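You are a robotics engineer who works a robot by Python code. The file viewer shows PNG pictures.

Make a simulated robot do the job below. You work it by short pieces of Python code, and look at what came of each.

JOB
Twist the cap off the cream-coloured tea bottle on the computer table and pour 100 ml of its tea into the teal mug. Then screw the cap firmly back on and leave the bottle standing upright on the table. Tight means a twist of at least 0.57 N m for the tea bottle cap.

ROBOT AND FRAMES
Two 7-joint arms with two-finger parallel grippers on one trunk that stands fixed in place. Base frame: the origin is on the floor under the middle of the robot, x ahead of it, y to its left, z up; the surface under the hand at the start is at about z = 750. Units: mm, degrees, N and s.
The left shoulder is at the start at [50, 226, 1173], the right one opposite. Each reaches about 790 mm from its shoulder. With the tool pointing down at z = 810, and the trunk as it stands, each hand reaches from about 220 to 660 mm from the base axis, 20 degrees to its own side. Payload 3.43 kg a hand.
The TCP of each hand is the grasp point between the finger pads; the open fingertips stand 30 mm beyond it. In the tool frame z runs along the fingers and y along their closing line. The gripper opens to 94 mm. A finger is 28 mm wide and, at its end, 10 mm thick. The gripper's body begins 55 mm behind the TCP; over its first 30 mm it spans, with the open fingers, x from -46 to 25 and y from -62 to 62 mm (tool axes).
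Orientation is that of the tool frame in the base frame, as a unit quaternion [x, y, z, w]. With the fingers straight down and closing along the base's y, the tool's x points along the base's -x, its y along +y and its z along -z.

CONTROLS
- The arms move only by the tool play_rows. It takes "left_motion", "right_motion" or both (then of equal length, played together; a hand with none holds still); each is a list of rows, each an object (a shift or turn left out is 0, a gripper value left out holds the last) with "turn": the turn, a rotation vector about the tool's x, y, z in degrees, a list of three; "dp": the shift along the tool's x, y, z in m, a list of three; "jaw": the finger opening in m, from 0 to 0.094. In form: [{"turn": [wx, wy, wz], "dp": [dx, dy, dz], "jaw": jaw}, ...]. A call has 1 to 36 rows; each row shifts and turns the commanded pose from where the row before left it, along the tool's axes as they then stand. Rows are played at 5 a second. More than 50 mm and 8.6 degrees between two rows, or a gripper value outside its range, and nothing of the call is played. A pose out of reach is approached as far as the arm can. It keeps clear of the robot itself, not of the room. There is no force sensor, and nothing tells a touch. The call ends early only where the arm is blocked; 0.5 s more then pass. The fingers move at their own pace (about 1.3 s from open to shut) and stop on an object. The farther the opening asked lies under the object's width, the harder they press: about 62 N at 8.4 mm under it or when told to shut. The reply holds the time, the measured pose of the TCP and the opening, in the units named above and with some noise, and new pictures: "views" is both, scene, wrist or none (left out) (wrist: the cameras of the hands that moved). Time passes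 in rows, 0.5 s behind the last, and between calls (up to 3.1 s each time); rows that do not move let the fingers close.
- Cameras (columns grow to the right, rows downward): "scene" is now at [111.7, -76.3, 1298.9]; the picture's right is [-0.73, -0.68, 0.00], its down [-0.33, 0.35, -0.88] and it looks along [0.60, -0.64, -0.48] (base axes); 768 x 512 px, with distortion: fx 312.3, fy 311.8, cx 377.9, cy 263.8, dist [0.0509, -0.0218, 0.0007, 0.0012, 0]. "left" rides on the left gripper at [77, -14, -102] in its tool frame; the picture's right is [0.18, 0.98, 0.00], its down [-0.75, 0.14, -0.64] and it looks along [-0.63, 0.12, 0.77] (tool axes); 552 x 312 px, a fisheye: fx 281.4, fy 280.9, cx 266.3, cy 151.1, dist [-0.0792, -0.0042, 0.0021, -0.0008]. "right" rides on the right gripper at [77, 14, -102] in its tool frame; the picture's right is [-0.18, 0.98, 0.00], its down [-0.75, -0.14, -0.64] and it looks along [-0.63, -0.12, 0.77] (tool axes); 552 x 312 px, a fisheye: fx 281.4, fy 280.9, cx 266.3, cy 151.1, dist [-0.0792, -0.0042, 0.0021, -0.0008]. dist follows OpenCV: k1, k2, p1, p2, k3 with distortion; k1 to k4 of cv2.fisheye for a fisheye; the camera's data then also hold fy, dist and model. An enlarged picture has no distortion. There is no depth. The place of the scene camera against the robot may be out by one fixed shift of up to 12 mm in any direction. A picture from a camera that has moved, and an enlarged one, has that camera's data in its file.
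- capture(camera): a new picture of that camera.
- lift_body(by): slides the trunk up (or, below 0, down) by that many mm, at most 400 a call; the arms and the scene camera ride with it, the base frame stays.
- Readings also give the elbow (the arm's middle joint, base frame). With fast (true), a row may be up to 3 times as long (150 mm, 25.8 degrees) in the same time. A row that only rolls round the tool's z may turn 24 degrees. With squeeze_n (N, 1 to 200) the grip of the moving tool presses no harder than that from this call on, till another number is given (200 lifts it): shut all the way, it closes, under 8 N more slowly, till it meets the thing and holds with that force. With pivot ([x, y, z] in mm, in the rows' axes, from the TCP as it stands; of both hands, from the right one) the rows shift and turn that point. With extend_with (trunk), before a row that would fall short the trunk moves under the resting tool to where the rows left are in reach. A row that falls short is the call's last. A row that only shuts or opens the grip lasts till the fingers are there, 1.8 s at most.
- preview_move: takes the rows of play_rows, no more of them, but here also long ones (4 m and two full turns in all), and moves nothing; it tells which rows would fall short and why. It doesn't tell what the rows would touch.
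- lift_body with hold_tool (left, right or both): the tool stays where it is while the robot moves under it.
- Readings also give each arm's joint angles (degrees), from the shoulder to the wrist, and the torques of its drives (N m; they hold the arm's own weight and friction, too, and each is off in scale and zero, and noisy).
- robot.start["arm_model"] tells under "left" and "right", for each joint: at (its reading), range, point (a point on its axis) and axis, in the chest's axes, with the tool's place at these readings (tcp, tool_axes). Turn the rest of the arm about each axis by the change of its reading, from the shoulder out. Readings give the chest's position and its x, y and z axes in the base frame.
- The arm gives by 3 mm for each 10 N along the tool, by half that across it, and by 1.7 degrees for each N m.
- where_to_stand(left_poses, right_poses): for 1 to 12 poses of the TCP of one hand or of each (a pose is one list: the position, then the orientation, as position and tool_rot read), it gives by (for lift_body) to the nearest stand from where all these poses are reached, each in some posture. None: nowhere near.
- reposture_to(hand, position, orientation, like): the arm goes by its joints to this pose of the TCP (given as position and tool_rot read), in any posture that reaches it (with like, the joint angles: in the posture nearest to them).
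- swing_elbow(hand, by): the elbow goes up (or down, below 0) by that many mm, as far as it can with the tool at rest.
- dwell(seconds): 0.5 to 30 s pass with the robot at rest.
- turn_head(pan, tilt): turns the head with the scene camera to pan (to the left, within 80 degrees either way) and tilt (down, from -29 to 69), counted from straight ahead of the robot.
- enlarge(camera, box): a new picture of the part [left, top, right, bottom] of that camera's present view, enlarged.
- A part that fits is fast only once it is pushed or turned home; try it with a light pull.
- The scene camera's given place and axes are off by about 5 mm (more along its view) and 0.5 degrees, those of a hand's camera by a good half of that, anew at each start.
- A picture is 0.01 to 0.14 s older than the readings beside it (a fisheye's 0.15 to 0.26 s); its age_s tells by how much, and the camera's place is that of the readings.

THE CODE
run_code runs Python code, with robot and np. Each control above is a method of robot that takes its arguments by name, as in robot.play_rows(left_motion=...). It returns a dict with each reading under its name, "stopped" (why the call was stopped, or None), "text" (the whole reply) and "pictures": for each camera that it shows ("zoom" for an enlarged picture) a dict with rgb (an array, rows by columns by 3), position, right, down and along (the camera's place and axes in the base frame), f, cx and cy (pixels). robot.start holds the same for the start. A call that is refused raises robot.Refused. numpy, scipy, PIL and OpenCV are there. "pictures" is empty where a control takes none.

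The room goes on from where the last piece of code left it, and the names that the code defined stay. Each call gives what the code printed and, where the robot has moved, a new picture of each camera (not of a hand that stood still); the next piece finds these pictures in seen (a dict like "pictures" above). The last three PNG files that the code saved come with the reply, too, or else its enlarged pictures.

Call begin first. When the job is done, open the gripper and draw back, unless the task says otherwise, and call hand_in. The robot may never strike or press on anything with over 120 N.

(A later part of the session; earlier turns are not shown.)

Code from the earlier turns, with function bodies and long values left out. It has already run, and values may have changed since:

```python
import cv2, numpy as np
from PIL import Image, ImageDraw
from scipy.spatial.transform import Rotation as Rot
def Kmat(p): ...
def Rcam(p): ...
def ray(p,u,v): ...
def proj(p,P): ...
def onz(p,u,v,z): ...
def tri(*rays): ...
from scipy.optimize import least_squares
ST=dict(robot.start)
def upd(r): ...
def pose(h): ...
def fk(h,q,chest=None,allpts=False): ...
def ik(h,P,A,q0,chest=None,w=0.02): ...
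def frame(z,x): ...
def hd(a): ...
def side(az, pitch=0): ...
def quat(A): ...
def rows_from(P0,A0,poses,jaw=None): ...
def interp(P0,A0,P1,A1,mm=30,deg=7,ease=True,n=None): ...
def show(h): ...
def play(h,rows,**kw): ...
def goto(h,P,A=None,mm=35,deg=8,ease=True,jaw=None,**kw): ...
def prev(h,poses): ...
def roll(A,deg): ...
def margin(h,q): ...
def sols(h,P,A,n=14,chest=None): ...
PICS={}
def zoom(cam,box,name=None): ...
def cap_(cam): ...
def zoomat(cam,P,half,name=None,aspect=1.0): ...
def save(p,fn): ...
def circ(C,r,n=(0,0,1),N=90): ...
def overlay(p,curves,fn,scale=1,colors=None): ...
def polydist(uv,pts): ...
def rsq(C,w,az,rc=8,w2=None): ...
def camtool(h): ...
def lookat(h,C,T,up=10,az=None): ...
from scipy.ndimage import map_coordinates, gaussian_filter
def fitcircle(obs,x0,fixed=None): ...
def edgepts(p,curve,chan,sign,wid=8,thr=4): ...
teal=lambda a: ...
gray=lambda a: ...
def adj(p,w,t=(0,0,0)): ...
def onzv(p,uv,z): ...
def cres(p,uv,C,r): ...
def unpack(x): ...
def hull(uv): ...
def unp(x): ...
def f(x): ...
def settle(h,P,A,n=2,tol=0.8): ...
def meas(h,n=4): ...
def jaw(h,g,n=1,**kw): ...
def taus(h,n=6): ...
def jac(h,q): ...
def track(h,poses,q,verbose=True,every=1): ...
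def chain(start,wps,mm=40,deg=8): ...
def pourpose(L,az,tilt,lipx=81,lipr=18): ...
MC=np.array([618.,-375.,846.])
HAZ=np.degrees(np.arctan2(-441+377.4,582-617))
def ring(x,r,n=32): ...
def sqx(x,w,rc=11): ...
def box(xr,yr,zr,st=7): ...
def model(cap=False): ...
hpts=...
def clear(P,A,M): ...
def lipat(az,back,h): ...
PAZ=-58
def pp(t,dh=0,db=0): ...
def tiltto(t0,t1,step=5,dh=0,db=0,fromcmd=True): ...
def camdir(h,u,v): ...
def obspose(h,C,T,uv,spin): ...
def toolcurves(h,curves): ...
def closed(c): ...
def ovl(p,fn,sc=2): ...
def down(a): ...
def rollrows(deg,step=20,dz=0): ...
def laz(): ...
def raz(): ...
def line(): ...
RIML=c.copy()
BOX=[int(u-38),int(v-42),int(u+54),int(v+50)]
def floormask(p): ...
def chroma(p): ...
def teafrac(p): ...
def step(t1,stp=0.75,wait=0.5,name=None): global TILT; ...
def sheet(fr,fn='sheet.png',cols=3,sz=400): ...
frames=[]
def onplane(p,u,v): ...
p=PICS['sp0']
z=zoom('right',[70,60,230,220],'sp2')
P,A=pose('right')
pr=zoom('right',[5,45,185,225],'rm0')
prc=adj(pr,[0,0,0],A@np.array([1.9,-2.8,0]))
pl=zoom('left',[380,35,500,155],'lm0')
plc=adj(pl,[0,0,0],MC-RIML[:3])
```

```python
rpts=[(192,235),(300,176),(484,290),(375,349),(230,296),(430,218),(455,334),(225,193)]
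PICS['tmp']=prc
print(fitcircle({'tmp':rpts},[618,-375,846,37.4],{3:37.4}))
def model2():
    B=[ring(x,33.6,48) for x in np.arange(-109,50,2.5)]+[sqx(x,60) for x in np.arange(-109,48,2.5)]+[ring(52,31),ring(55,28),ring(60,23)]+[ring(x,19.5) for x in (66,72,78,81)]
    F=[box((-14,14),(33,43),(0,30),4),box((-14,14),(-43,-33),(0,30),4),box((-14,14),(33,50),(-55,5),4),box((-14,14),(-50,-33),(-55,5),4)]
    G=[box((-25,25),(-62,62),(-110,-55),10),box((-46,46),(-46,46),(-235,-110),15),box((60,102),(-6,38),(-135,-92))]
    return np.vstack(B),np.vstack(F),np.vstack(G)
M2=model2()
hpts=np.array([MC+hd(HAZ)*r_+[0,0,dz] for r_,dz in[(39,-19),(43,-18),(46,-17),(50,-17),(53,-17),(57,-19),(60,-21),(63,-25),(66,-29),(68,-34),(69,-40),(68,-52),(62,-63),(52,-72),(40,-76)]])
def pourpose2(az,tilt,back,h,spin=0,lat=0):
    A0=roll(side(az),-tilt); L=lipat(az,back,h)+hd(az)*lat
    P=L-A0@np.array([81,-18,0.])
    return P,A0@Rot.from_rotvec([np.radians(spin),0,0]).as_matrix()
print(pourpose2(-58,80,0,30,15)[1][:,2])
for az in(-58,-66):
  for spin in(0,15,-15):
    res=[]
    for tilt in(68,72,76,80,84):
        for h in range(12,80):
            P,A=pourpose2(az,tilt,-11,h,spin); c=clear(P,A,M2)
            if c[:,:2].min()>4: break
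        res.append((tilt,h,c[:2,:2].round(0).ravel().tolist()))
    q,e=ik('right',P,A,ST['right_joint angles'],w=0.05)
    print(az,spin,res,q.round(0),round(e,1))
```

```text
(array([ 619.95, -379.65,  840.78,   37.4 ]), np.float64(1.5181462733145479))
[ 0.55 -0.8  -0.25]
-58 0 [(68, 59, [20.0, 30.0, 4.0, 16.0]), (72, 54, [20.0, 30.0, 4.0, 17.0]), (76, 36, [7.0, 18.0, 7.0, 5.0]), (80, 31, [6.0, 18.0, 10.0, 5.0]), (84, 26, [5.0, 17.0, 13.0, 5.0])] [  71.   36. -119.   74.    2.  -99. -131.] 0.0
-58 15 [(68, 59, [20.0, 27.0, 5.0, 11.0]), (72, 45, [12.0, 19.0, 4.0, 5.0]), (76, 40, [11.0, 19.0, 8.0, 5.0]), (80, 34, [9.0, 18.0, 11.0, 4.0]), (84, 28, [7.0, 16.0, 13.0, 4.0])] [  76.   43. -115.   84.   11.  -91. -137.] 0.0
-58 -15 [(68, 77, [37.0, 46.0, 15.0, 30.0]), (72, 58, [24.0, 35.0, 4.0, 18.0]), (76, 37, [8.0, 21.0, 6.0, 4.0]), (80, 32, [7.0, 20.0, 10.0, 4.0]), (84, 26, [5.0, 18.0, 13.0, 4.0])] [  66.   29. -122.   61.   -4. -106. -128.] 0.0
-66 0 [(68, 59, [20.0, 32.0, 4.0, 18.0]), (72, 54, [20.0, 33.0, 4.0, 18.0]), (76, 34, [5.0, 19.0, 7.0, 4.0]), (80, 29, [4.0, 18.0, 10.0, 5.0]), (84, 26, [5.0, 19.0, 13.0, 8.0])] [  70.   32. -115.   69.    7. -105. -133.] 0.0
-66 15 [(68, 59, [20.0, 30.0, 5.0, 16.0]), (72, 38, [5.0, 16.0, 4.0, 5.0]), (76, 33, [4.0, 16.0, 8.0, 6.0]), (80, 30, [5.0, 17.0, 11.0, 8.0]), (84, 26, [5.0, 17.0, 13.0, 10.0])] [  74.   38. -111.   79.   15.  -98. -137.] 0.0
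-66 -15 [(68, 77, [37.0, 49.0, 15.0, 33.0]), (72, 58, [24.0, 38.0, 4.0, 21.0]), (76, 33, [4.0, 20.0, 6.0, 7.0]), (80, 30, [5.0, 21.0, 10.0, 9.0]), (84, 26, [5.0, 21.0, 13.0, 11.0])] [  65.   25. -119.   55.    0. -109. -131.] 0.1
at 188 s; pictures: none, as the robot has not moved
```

```python
oldpose=pp(50)
PAZ=-62
TT=[0,15,30,45,50,55,60,66,70,73,76,80,84,88,95]
BK=[110,85,55,26,19,15,10,1,-5,-8.5,-9.5,-9.5,-9,-8.5,-8]
HH=[135,128,115,92,80,66,56,48,42,38,34,29.5,26,23,21]
for t in(50,55,60,63,66,68,70,72,73,74,76,78,80,84,88): 
    c=clear(*pp(t),M2); print(t,pp(t)[0].round(0),c[:2,:2].round(0).ravel(),c[2].round(0))
goto('right',*pp(50),mm=5,deg=1.5); settle('right',*pp(50))
tiltto(50,66,1.5); tiltto(66,71,1.0); TILT=71
upd(robot.dwell(seconds=1)); show('right'); print(pose('right')[0]-pp(71)[0])
z=zoom('left',BOX,'q71'); z=zoom('right',[20,0,220,200],'q71r')
z=zoomat('scene',MC+[0,0,10],30,'q71s',1.5)
```

```text
50 [ 536. -418.  888.] [33. 39. 16. 24.] [ 27.  72.  73. 170.]
55 [ 537. -418.  880.] [24. 32. 12. 18.] [ 26.  70.  65. 170.]
60 [ 539. -417.  877.] [18. 27. 13. 13.] [ 27.  69.  61. 170.]
63 [ 542. -415.  877.] [15. 25. 11. 11.] [ 26.  69.  61. 170.]
66 [ 545. -414.  877.] [13. 23. 10.  9.] [ 25.  68.  61. 170.]
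68 [ 548. -412.  877.] [11. 21.  9.  7.] [ 25.  68.  60. 170.]
70 [ 550. -411.  877.] [ 9. 20.  8.  6.] [ 24.  68.  60. 170.]
72 [ 552. -410.  877.] [ 7. 19.  7.  5.] [ 24.  68.  61. 170.]
73 [ 552. -410.  878.] [ 7. 19.  7.  4.] [ 24.  68.  61. 170.]
74 [ 553. -410.  878.] [ 6. 18.  7.  4.] [ 25.  68.  61. 170.]
76 [ 553. -409.  878.] [ 6. 18.  8.  4.] [ 25.  68.  62. 170.]
78 [ 553. -409.  879.] [ 5. 18. 10.  4.] [ 26.  69.  63. 170.]
80 [ 553. -409.  879.] [ 5. 18. 11.  5.] [ 27.  69.  64. 170.]
84 [ 553. -409.  881.] [ 5. 18. 15.  7.] [ 30.  69.  67. 170.]
88 [ 553. -409.  884.] [ 6. 19. 18. 10.] [ 32.  70.  71. 171.]
  err [-2.42 -1.92 -0.12] deg 0.28
right t 195.7 P [ 549.2 -410.8  879.3] z [ 0.47 -0.88 -0.01] x [0.83 0.44 0.33] gap 66.3 
   q [68.5, 35.6, -113.9, 73.5, 2.0, -103.0, -120.2] tau [14.02, 1.94, 4.1, -0.45, -1.39, -1.25, -0.12] elbow [288.7, -389.1, 1066.8] chest 1170.3
[-1.45  0.01  1.99]
at 196 s; pictures: scene, right, 342_zoom.png, 343_zoom.png, 345_zoom.png
```

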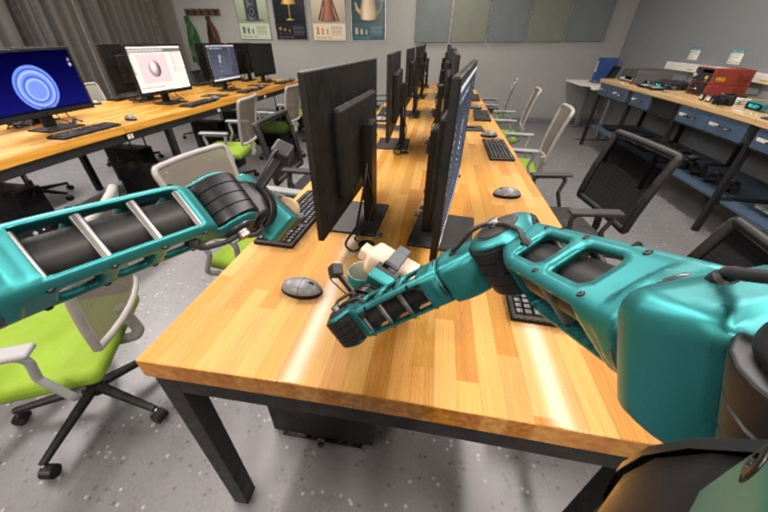

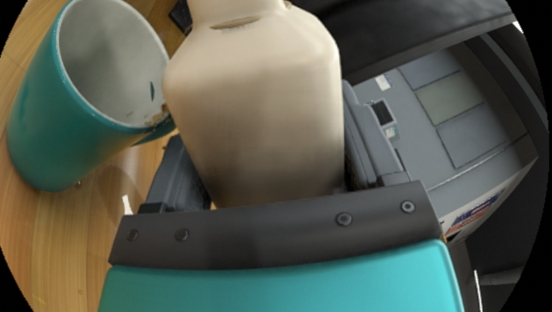

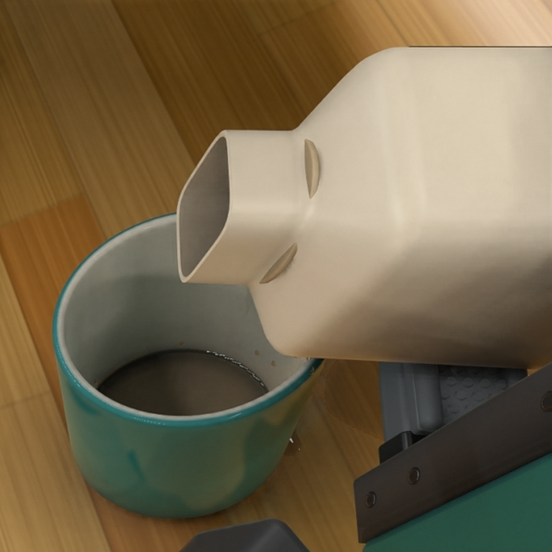

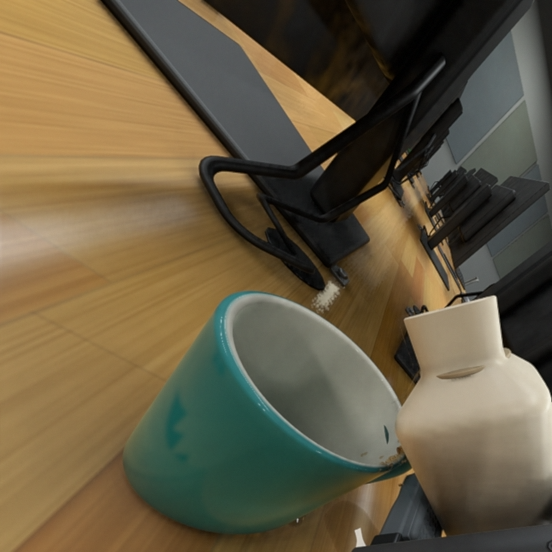

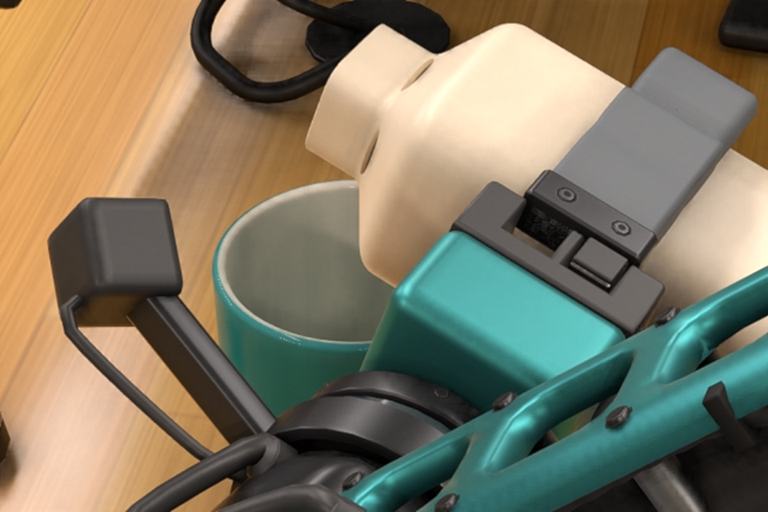

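```python
def register(p,pts,R=37.4,zfix=None):
    PICS['tmp']=p
    c,e=fitcircle({'tmp':pts},[618,-375,846,R],{3:R} if zfix is None else {2:zfix})
    return adj(p,[0,0,0],MC-c[:3]),c,e
pl,c1,e1=register(PICS['q71'],[(57,328),(100,248),(160,217),(70,375),(130,412),(180,419),(260,403),(300,375)],zfix=846); print(c1,e1)
pr_,c2,e2=register(PICS['q71r'],[(225,325),(252,292),(310,312),(385,385),(250,385),(300,437),(360,464)]); print(c2,e2)
psn,c3,e3=register(PICS['q71s'],[(217,265),(260,203),(345,182),(240,312),(300,340),(350,342)],zfix=846); print(c3,e3)
def rel(Q): d=Q-MC; return 'back %.1f lat %.1f h %.1f'%(-d@hd(PAZ+90),d@hd(PAZ),d[2])
Q,e=tri(ray(pl,184,281),ray(pr_,405,318),ray(psn,308,148)); print(rel(Q),e)
P,A=pose('right'); print('model',rel(P+A@np.array([81,-14,-14.])), ' planned',rel(pp(71)[0]+pp(71)[1]@np.array([81,-14,-14.])))
Q,e=tri(ray(pl,228,131),ray(pr_,496,296),ray(psn,383,25)); print(rel(Q),e); print('model',rel(P+A@np.array([81,14,-14.])))
```

```text
[ 615.51 -373.92  846.     37.85] 0.9916934976114556
[ 617.3  -381.46  844.65   37.4 ] 1.3703566146333794
[ 634.22 -374.07  846.     38.01] 1.8457044064258976
back -3.3 lat -16.6 h 46.4 [0.8, 0.7, 1.0]
model back -3.5 lat -14.7 h 46.9  planned back -4.9 lat -14.0 h 44.4
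back 6.3 lat 7.6 h 74.3 [1.5, 1.0, 1.5]
model back 5.7 lat -14.5 h 73.3
at 196 s; pictures: none, as the robot has not moved
```

```python
SC=RIML[3]/37.3
def wallr(d): return (35.2-(35.2-33.4)*d/87.5)*SC      # d: depth below the rim
def regrim(p):
    E=edgepts(p,circ(RIML[:3],RIML[3]),teal,+1,6,4)
    Q=onzv(p,E,846); a=np.degrees(np.arctan2(Q[:,1]-RIML[1],Q[:,0]-RIML[0]))%360
    E=E[(a<150)|(a>320)]
    s=least_squares(lambda x:cres(p,E,[x[0],x[1],846],RIML[3]),RIML[:2],loss='soft_l1'); return np.r_[s.x,846]
AZS=np.radians(np.arange(-75,-24,2.0))
def wallprof(p,C,azs=AZS):
    ds=np.arange(30,100,0.2); im=gaussian_filter(p['rgb'].astype(float),(0.7,0.7,0)); out=[]
    for a in azs:
        W=np.c_[C[0]+wallr(ds)*np.cos(a),C[1]+wallr(ds)*np.sin(a),846-ds*SC]; uv=proj(p,W)
        out.append([map_coordinates(im[...,k],[uv[:,1],uv[:,0]],order=1) for k in range(3)])
    return ds,np.array(out)
def depth(p,C=None):
    C=regrim(p) if C is None else C
    ds,pr=wallprof(p,C); b=np.log(np.median(pr[:,2],0)+8); g=-np.gradient(gaussian_filter(b,3),ds)
    m=(ds>40)&(ds<93); return float(ds[m][g[m].argmax()]),float(g[m].max())
for k in('e0','p45','sp0','q71'): print(k,regrim(PICS[k]),depth(PICS[k]))
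for k in('p45','q71'):
    ds,pr=wallprof(PICS[k],regrim(PICS[k])); print(k,[(round(float(d),1),int(v)) for d,v in zip(ds[250:320:3],np.median(pr[:,2],0)[250:320:3])])
C=regrim(PICS['q71'])
overlay(PICS['q71'],[circ(C,RIML[3])]+[circ(C-[0,0,d*SC],wallr(d)) for d in(87.5,73.5,59.5)],'lv.png',2)
```

```text
e0 [ 615.58 -373.81  846.  ] (87.5999999999998, 0.1883597274289155)
p45 [ 615.53 -373.88  846.  ] (86.9999999999998, 0.16959105188259116)
sp0 [ 615.54 -373.9   846.  ] (85.9999999999998, 0.24896426325079268)
q71 [ 615.52 -373.91  846.  ] (85.7999999999998, 0.24942009675353383)
p45 [(80.0, 43), (80.6, 42), (81.2, 40), (81.8, 39), (82.4, 37), (83.0, 35), (83.6, 33), (84.2, 31), (84.8, 29), (85.4, 28), (86.0, 26), (86.6, 23), (87.2, 19), (87.8, 16), (88.4, 15), (89.0, 14), (89.6, 15), (90.2, 16), (90.8, 18), (91.4, 19), (92.0, 20), (92.6, 21), (93.2, 23), (93.8, 25)]
q71 [(80.0, 43), (80.6, 41), (81.2, 40), (81.8, 39), (82.4, 37), (83.0, 36), (83.6, 34), (84.2, 31), (84.8, 27), (85.4, 22), (86.0, 18), (86.6, 14), (87.2, 11), (87.8, 10), (88.4, 10), (89.0, 10), (89.6, 11), (90.2, 11), (90.8, 12), (91.4, 13), (92.0, 14), (92.6, 14), (93.2, 15), (93.8, 16)]
at 196 s; pictures: lv.png
```

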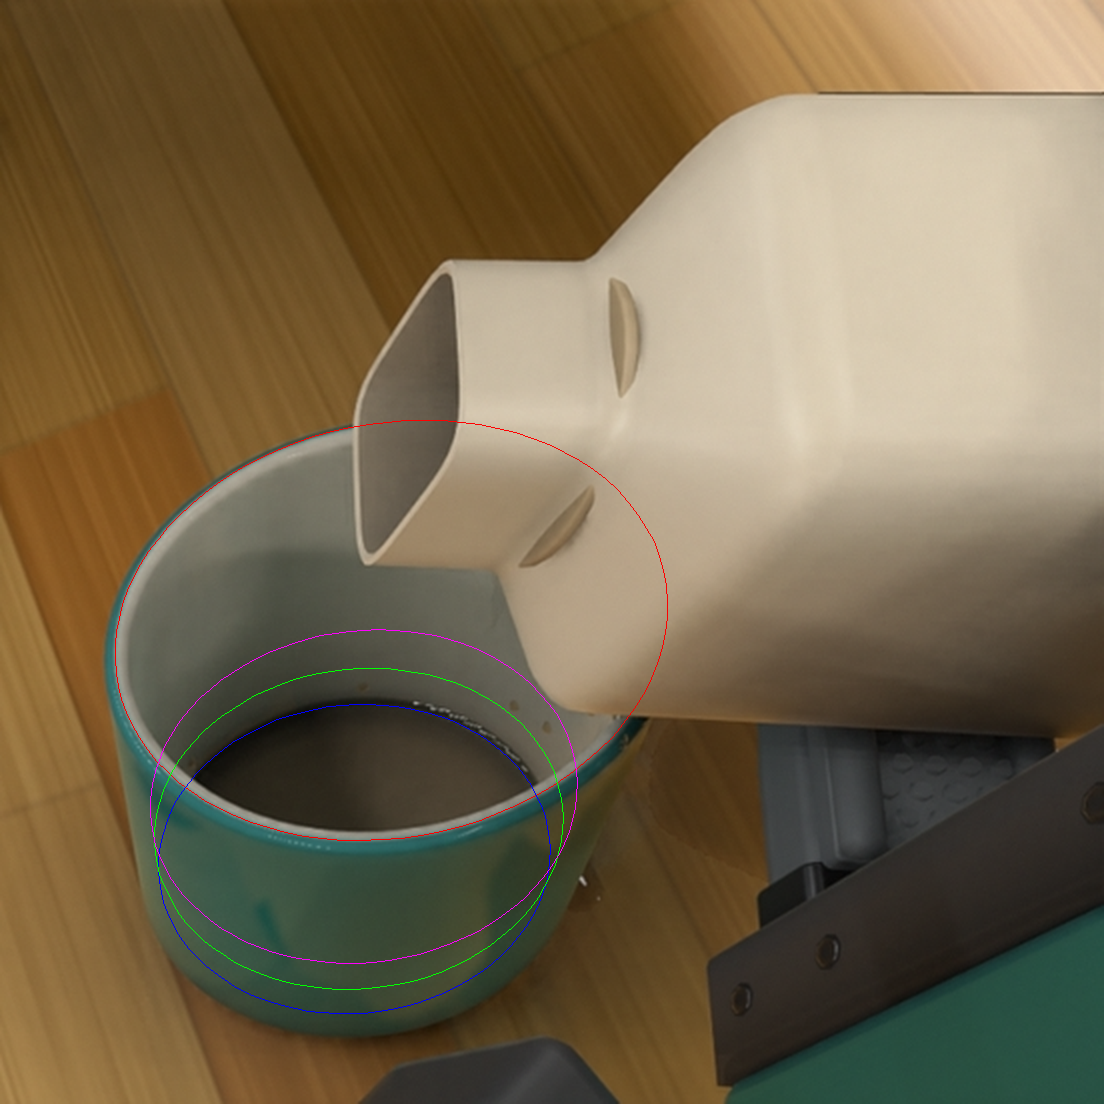

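```python
A=pose('right')[1]
play('right',[{'dp':[float(v) for v in A.T@(hd(PAZ+90)*1.0+hd(PAZ)*1.5+[0,0,-2.0])/1000]}]); 
upd(robot.dwell(seconds=0.5)); print(pose('right')[0]-pp(71)[0]); show('right')
def vol(d,fl=87.8): 
    h=fl-d; r0=33.4; r1=wallr(d)/SC; return np.pi*h*(r0*r0+r0*r1+r1*r1)/3/1000
def ramp(t1,n):
    global TILT
    ts=np.linspace(TILT,t1,n+1)[1:]; r=play('right',rows_from(*pp(TILT),[pp(t) for t in ts])); TILT=t1; return r
import time
frames=[]
ramp(79.5,6); t0=ST['t']; print(t0,pose('right')[0]-pp(79.5)[0])
for i in range(3):
    r=robot.enlarge(camera='left',box=BOX); frames.append((TILT,r.get('t',0) or 0,r['pictures']['zoom']))
ramp(73,3); print(ST['t'])
frames.append((TILT,ST['t'],zoom('left',BOX)))
upd(robot.dwell(seconds=1)); frames.append((TILT,ST['t'],zoom('left',BOX)))
upd(robot.dwell(seconds=1.5)); frames.append((TILT,ST['t'],zoom('left',BOX)))
for f_ in frames: d=depth(f_[2],C); print(f_[0],f_[1],d,round(vol(d[0]),1))
sheet(frames,sz=500)
```

```text
[ 0.75  0.81 -2.01]
right t 196.9 P [ 551.4 -410.   875.3] z [ 0.47 -0.88 -0.01] x [0.83 0.44 0.33] gap 66.3 
   q [68.3, 35.3, -113.9, 72.8, 2.0, -102.6, -120.1] tau [14.07, 2.79, 4.09, -0.6, -1.4, -1.24, -0.12] elbow [286.8, -384.2, 1066.5] chest 1170.3
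198.6 [ 0.23 -0.83 -0.3 ]
200.4
79.5 0 (83.19999999999982, 0.4738358712655204) 16.2
79.5 0 (79.59999999999982, 0.3328985488725973) 28.9
79.5 0 (79.79999999999983, 0.3764974764180504) 28.2
73 200.4 (76.19999999999983, 0.35688530170653543) 40.9
73 201.8 (75.99999999999983, 0.232767820404705) 41.6
73 203.3 (76.19999999999983, 0.2282177865418742) 40.9
at 203 s; pictures: scene, right, sheet.png
```

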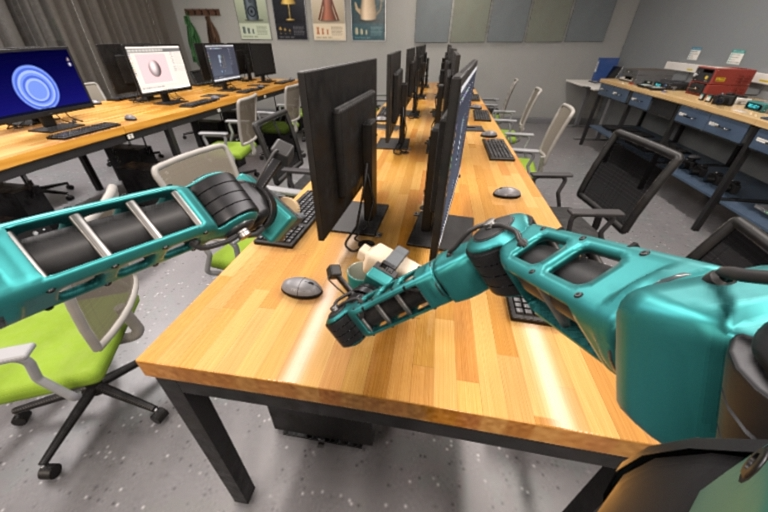

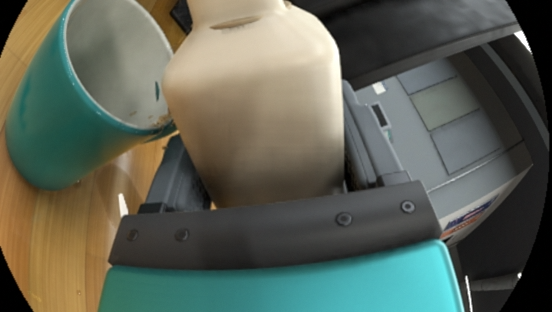

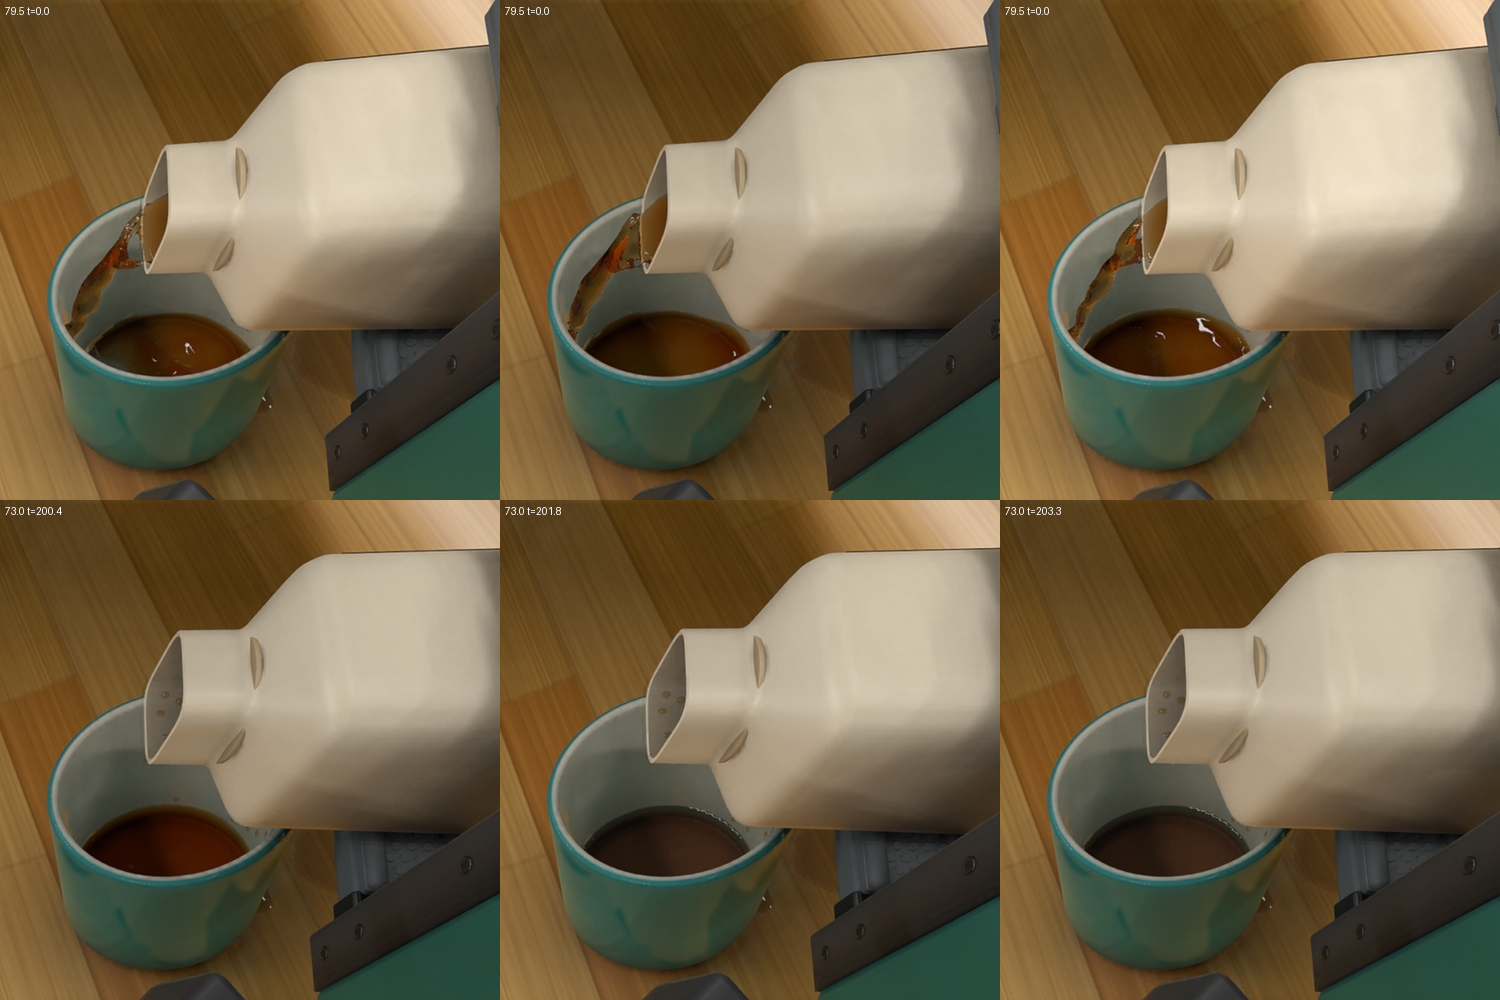

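```python
xs=np.linspace(0,189,380); rs_=np.interp(xs,[0,155,172,189],[32,32,17.5,17.5])
def Vb(th,head=0):
    t=np.radians(th); # height of axis point x (from the bottom) relative to the lip
    s=(head-((xs-189)*np.cos(t)+17.5*np.sin(t)))/np.sin(t); u=np.clip(s/rs_,-1,1)
    return np.trapezoid(rs_**2*(np.pi-np.arccos(u)+u*np.sqrt(1-u*u)),xs)/1000
for th in(73,74,76,78,80,82,84,86): print(th,round(Vb(th),1),round(Vb(th,3),1))
from scipy.optimize import brentq
def sim(V,t0,t1,nup,hold,t2,ndn,k,h0):
    T=[0,nup*.2,nup*.2+hold,nup*.2+hold+ndn*.2]; TH=[t0,t1,t1,t2]; dt=0.02; out=0
    for t in np.arange(0,T[-1]+0.3,dt):
        th=np.interp(t,T,TH); h=brentq(lambda h:Vb(th,h)-V,-60,60)-h0
        q=k*max(h,0)**2*dt; V-=q; out+=q
    return out
for h0 in(0,1.5):
    V0=Vb(73.3,h0); k=brentq(lambda k:sim(V0-11,71,79.5,6,1.2,73,3,k,h0)-34,0.01,5); print('h0',h0,'V0',V0,'k',k)
    for t1 in(81,81.5,82): print(t1,round(sim(V0-45,73,t1,6,1.2,75,3,k,h0),1))
z=zoom('left',[378,82,432,136],'lv1')
C=regrim(frames[-1][2]); ds,pr=wallprof(z,C); print([(round(float(d),1),*[int(x) for x in v]) for d,v in zip(ds[200:280:3],np.median(pr,0).T[200:280:3])])
overlay(z,[circ(C-[0,0,d*SC],wallr(d))[::1] for d in(76.1,)],'lv.png',2); save(z,'lv0.png')
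```

```text
73 394.3 418.0
74 381.6 407.0
76 351.0 380.2
78 315.2 346.5
80 276.9 309.2
82 237.6 270.2
84 198.3 230.6
86 159.8 191.3
h0 0 V0 390.64034388440535 k 0.45385730966632293
81 30.3
81.5 36.0
82 42.0
h0 1.5 V0 402.936513521267 k 0.5033277524067039
81 29.9
81.5 35.7
82 41.8
[(70.0, 63, 64, 53), (70.6, 62, 64, 53), (71.2, 62, 63, 53), (71.8, 61, 63, 52), (72.4, 61, 63, 52), (73.0, 61, 62, 52), (73.6, 61, 62, 52), (74.2, 60, 61, 52), (74.8, 60, 61, 51), (75.4, 56, 57, 47), (76.0, 48, 49, 38), (76.6, 39, 41, 31), (77.2, 33, 35, 27), (77.8, 30, 33, 25), (78.4, 32, 33, 24), (79.0, 33, 32, 24), (79.6, 34, 32, 23), (80.2, 34, 30, 22), (80.8, 33, 29, 20), (81.4, 33, 27, 19), (82.0, 31, 25, 17), (82.6, 29, 23, 15), (83.2, 27, 20, 13), (83.8, 24, 18, 12), (84.4, 21, 15, 10), (85.0, 17, 12, 9), (85.6, 16, 11, 8)]
at 203 s; pictures: lv.png, lv0.png
```

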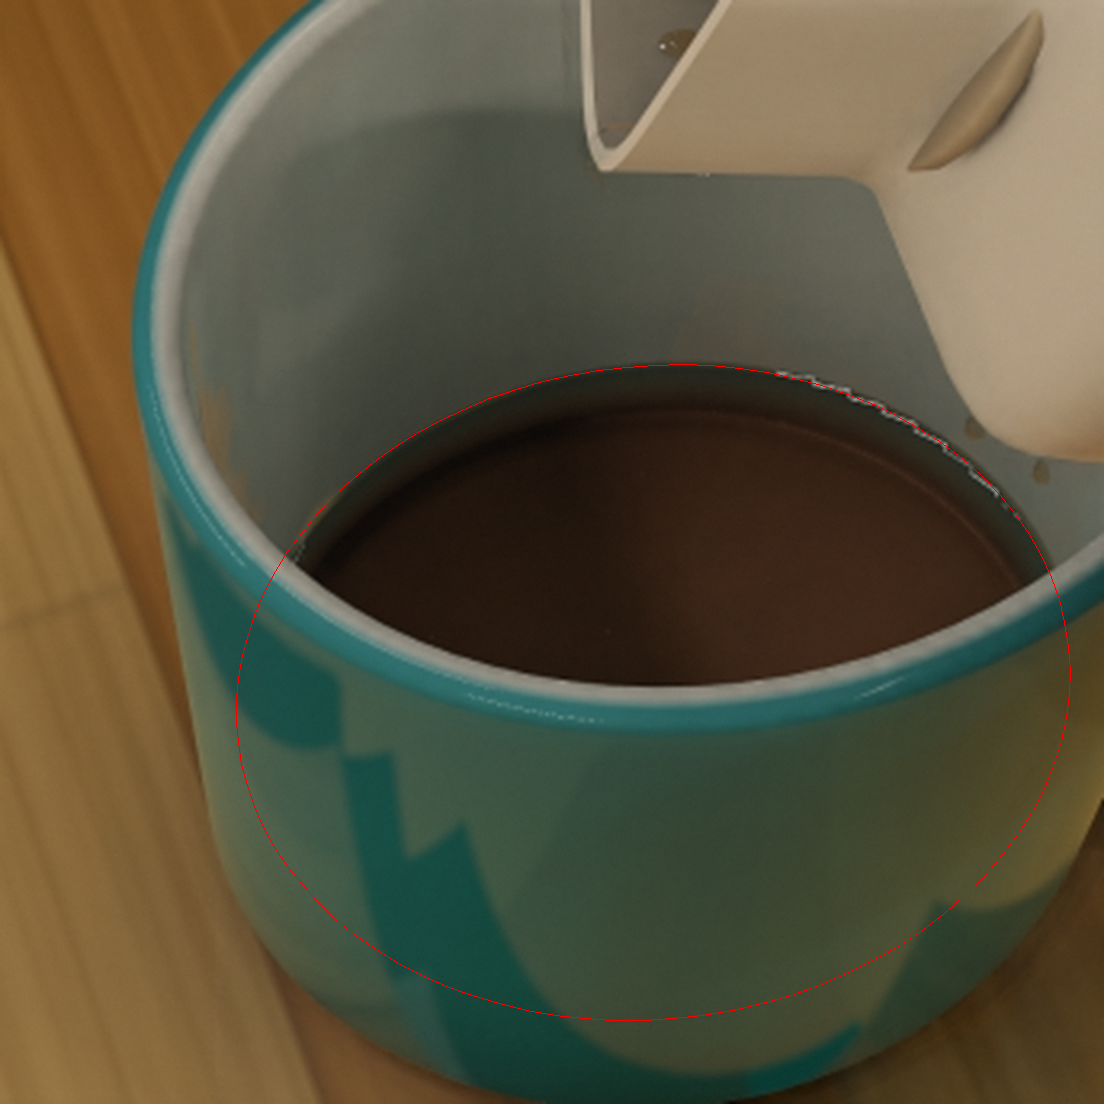

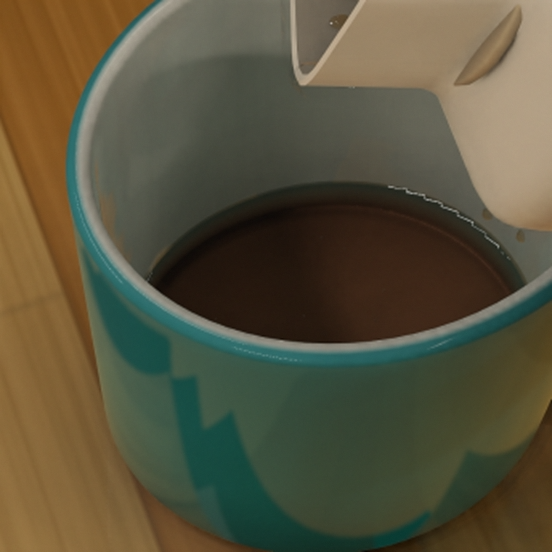

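```python
A=pose('right')[1]
play('right',[{'dp':[float(v) for v in A.T@(-hd(PAZ+90)*3.0)/1000]}])
def burst(t1,t2,npic=3,nup=6,ndn=3):
    global frames
    frames=[]
    ramp(t1,nup); ta=ST['t']; P,A=pose('right'); print('tilt meas %.2f'%np.degrees(np.arccos(A[2,0])),rel(P+A@np.array([81,-18,0.])))
    for i in range(npic): frames.append((TILT,0,zoom('left',BOX)))
    ramp(t2,ndn); print('hold',round(ST['t']-ta-ndn*0.2,2))
    frames.append((TILT,ST['t'],zoom('left',BOX)))
    upd(robot.dwell(seconds=1)); frames.append((TILT,ST['t'],zoom('left',BOX)))
    upd(robot.dwell(seconds=1.5)); frames.append((TILT,ST['t'],zoom('left',BOX)))
    for f_ in frames: d=depth(f_[2],C); print(f_[0],f_[1],np.round(d,2),round(vol(d[0]),1))
    sheet(frames,sz=500)
burst(81,75)
```

```text
tilt meas 80.95 back -8.0 lat -0.2 h 27.1
hold 1.3
81 0 [70.6   0.33] 60.9
81 0 [70.    0.34] 63.1
81 0 [68.4   0.34] 68.8
75 207.4 [65.6   0.34] 78.9
75 208.8 [65.6   0.34] 78.9
75 210.3 [67.    0.23] 73.8
at 210 s; pictures: scene, sheet.png
```

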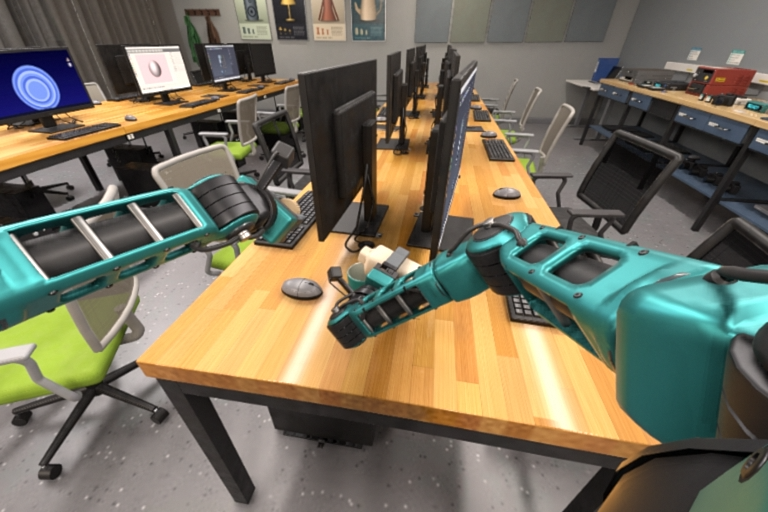

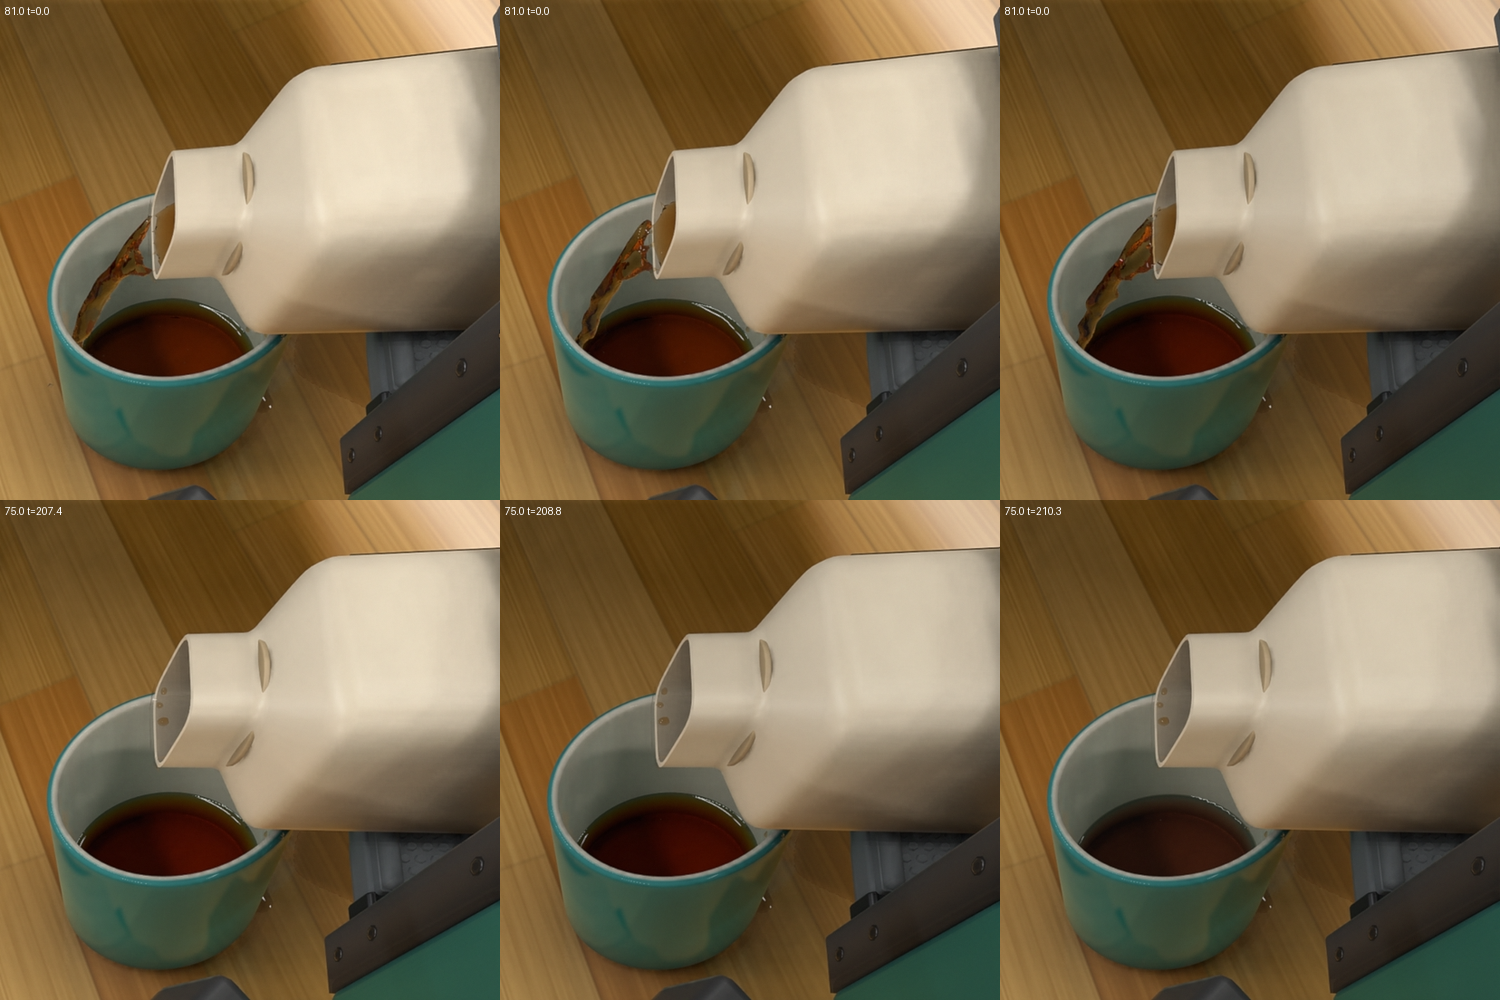

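```python
print('now',depth(zoom('left',BOX),C))
V0=Vb(73.3,0)
k1=brentq(lambda k:sim(V0-11,71,79.5,6,1.2,73,3,k,0)-34,0.01,5)
k2=brentq(lambda k:sim(V0-45,73,81,6,1.3,75,3,k,0)-33,0.01,5); print(k1,k2)
t3=brentq(lambda t:sim(V0-78,75,t,6,1.25,76.5,3,k2,0)-24.5,79,85); print(t3)
burst(round(t3,2),76.5)
```

```text
now (66.99999999999987, 0.22162760211913124)
0.45385730966632293 0.48799586587303007
82.0098220051232
tilt meas 81.64 back -5.6 lat 1.8 h 25.7
hold 1.2
82.01 0 [63.2   0.32] 87.5
82.01 0 [62.8   0.33] 89.0
82.01 0 [61.8   0.35] 92.6
76.5 213.8 [59.8   0.35] 99.8
76.5 215.2 [60.    0.36] 99.1
76.5 216.7 [61.4   0.23] 94.0
at 217 s; pictures: scene, sheet.png
```

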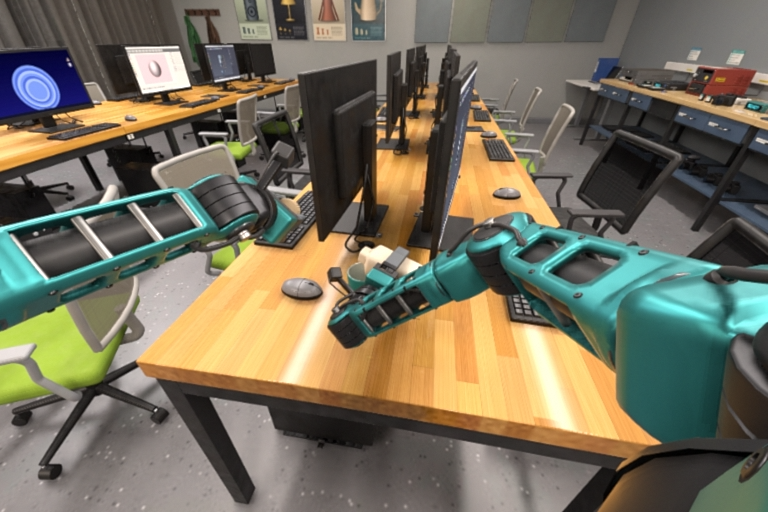

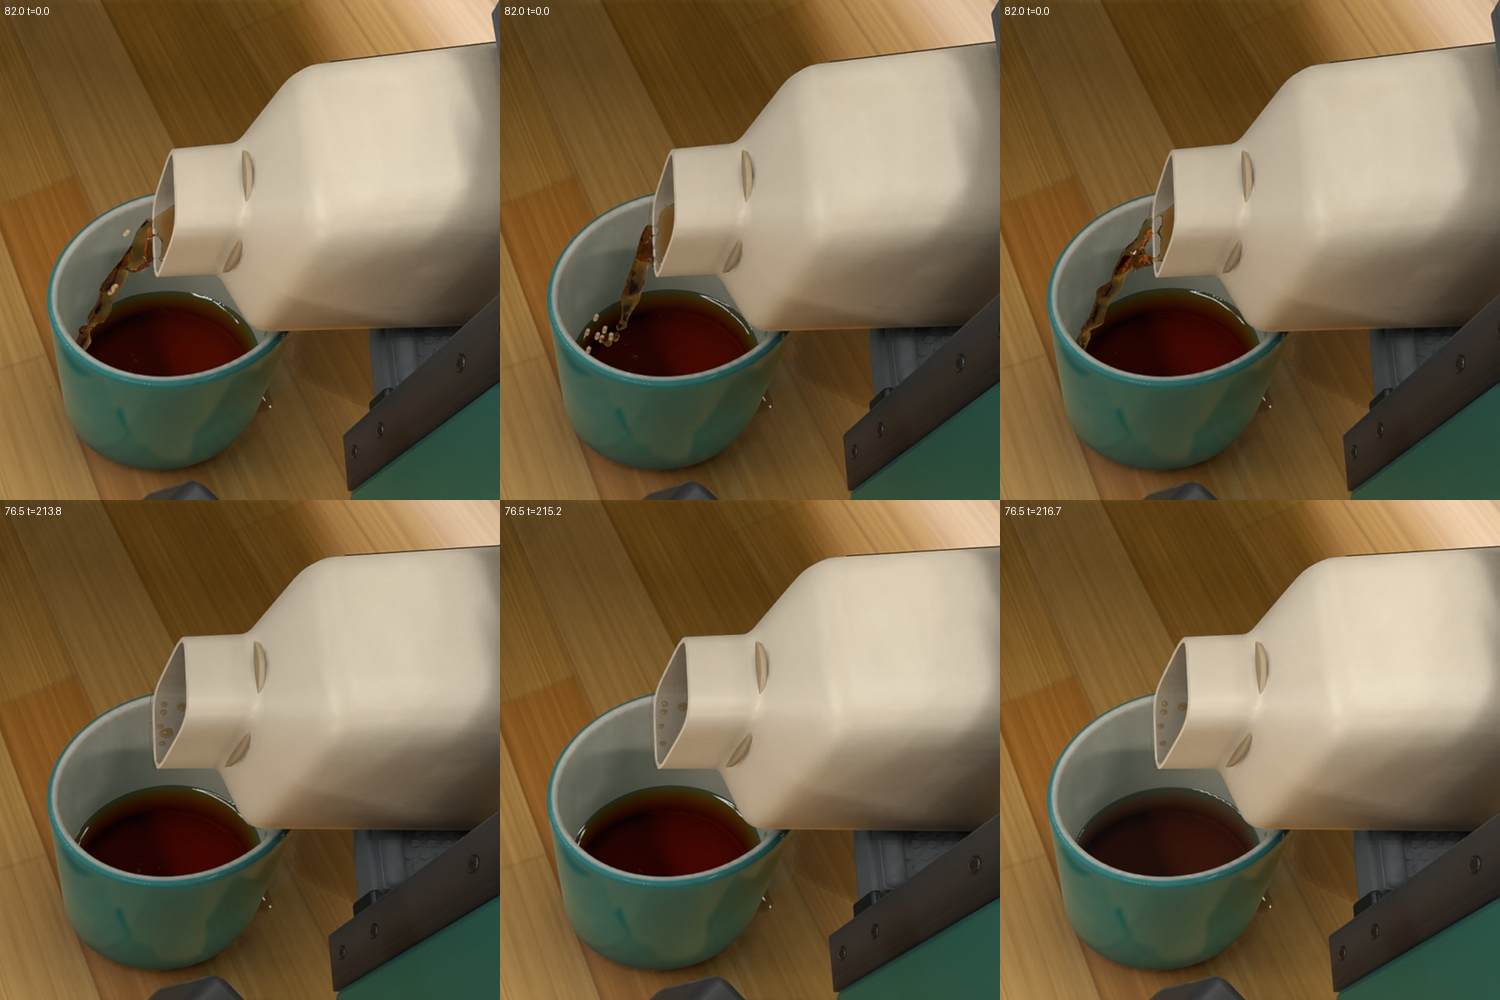

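```python
print('pred burst3',sim(V0-78,75,81.64,6,1.2,76.5,3,k2,0))
Vn=V0-98.3
for t in(81.5,82,82.3,82.6,83): print(t,round(sim(Vn,76.5,t,4,0.2,76.5,3,k2,0),1))
tp=brentq(lambda t:sim(Vn,76.5,t,4,0.2,76.5,3,k2,0)-5.0,80,85); print(tp)
A=pose('right')[1]
play('right',[{'dp':[float(v) for v in A.T@(hd(PAZ+90)*4.0)/1000]}]); upd(robot.dwell(seconds=1))
P,A=pose('right'); tm=np.degrees(np.arccos(A[2,0])); print(tm,rel(P+A@np.array([81,-18,0.])))
tp+=np.clip(76.5-tm,-0.3,0.3)
ts=list(np.linspace(76.5,tp,5)[1:])+[tp]+list(np.linspace(tp,76.5,4)[1:])
play('right',rows_from(*pp(76.5),[pp(t) for t in ts]))
frames=[(TILT,ST['t'],zoom('left',BOX))]
upd(robot.dwell(seconds=1)); frames.append((TILT,ST['t'],zoom('left',BOX)))
upd(robot.dwell(seconds=2.5)); frames.append((TILT,ST['t'],zoom('left',BOX)))
for f_ in frames: d=depth(f_[2],C); print(f_[0],f_[1],np.round(d,2),round(vol(d[0]),1))
sheet(frames,sz=500)
```

```text
pred burst3 20.13825609906775
81.5 3.2
82 4.8
82.3 6.0
82.6 7.2
83 9.1
82.04859969531326
76.15707356211188 back -11.0 lat 1.1 h 32.9
76.5 220.5 [59.    0.35] 102.7
76.5 221.9 [59.4   0.37] 101.3
76.5 224.4 [60.8   0.23] 96.2
at 224 s; pictures: scene, right, sheet.png
```

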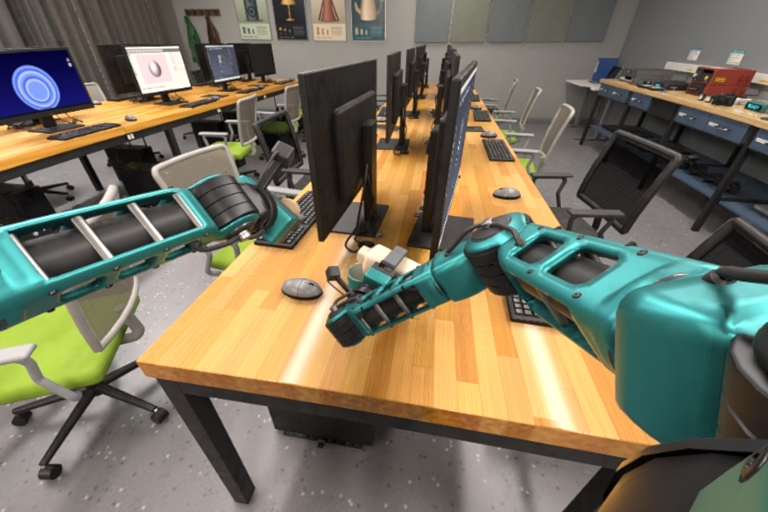

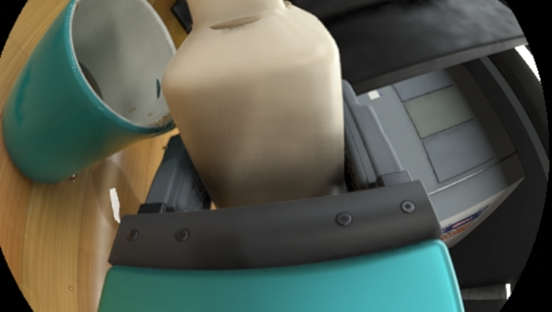

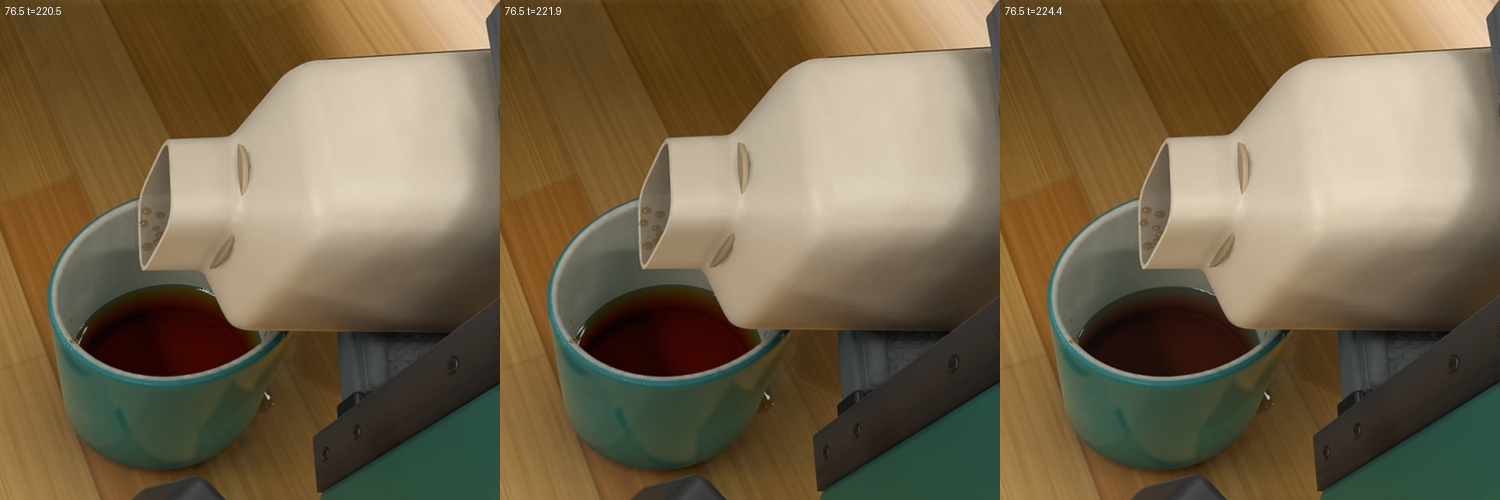

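```python
play('right',rows_from(*pose('right'),[pp(74,2),pp(71,4),pp(68,5),pp(64,6),pp(60,6),pp(55,5),pp(50,4),pp(45,3)]))
upd(robot.dwell(seconds=1)); show('right')
P,A=pose('right'); zr=zoom('right',[5,65,185,245],'fin_r')
play('right',rows_from(*pose('right'),[pp(t) for t in np.linspace(45,0,13)[1:]])); TILT=0
goto('right',[470,-480,915],side(-45),mm=20,deg=5)
upd(robot.dwell(seconds=1)); show('right')
z=zoom('left',[380,55,500,175],'fin_l')
z=zoomat('scene',MC+[-30,-10,-60],30,'fin_s',1.5)
print(depth(zoom('left',BOX,'fin_b')))
save(PICS['fin_r'],'a.png');save(PICS['fin_l'],'b.png');save(PICS['fin_s'],'c.png')
```

```text
right t 227.5 P [ 533.1 -419.6  895.8] z [ 0.47 -0.88  0.01] x [0.62 0.34 0.71] gap 66.1 
   q [66.2, 41.5, -108.0, 80.9, -4.2, -105.8, -98.3] tau [13.05, 2.58, 4.44, 0.26, -1.34, -1.05, -0.11] elbow [267.5, -413.1, 1067.8] chest 1171.3
  err [-3.4  1.2  0.3] deg 0.35
right t 232.7 P [ 466.6 -478.9  915.4] z [ 0.7  -0.71 -0.  ] x [ 0. -0.  1.] gap 66.1 
   q [59.6, 67.6, -104.4, 104.1, -24.4, -91.8, -53.0] tau [9.18, 4.8, 5.27, 1.19, -1.41, -1.04, 0.0] elbow [161.7, -500.8, 1095.8] chest 1170.1
(60.599999999999895, 0.2528135796759745)
at 233 s; pictures: scene, right, a.png, b.png, c.png
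```

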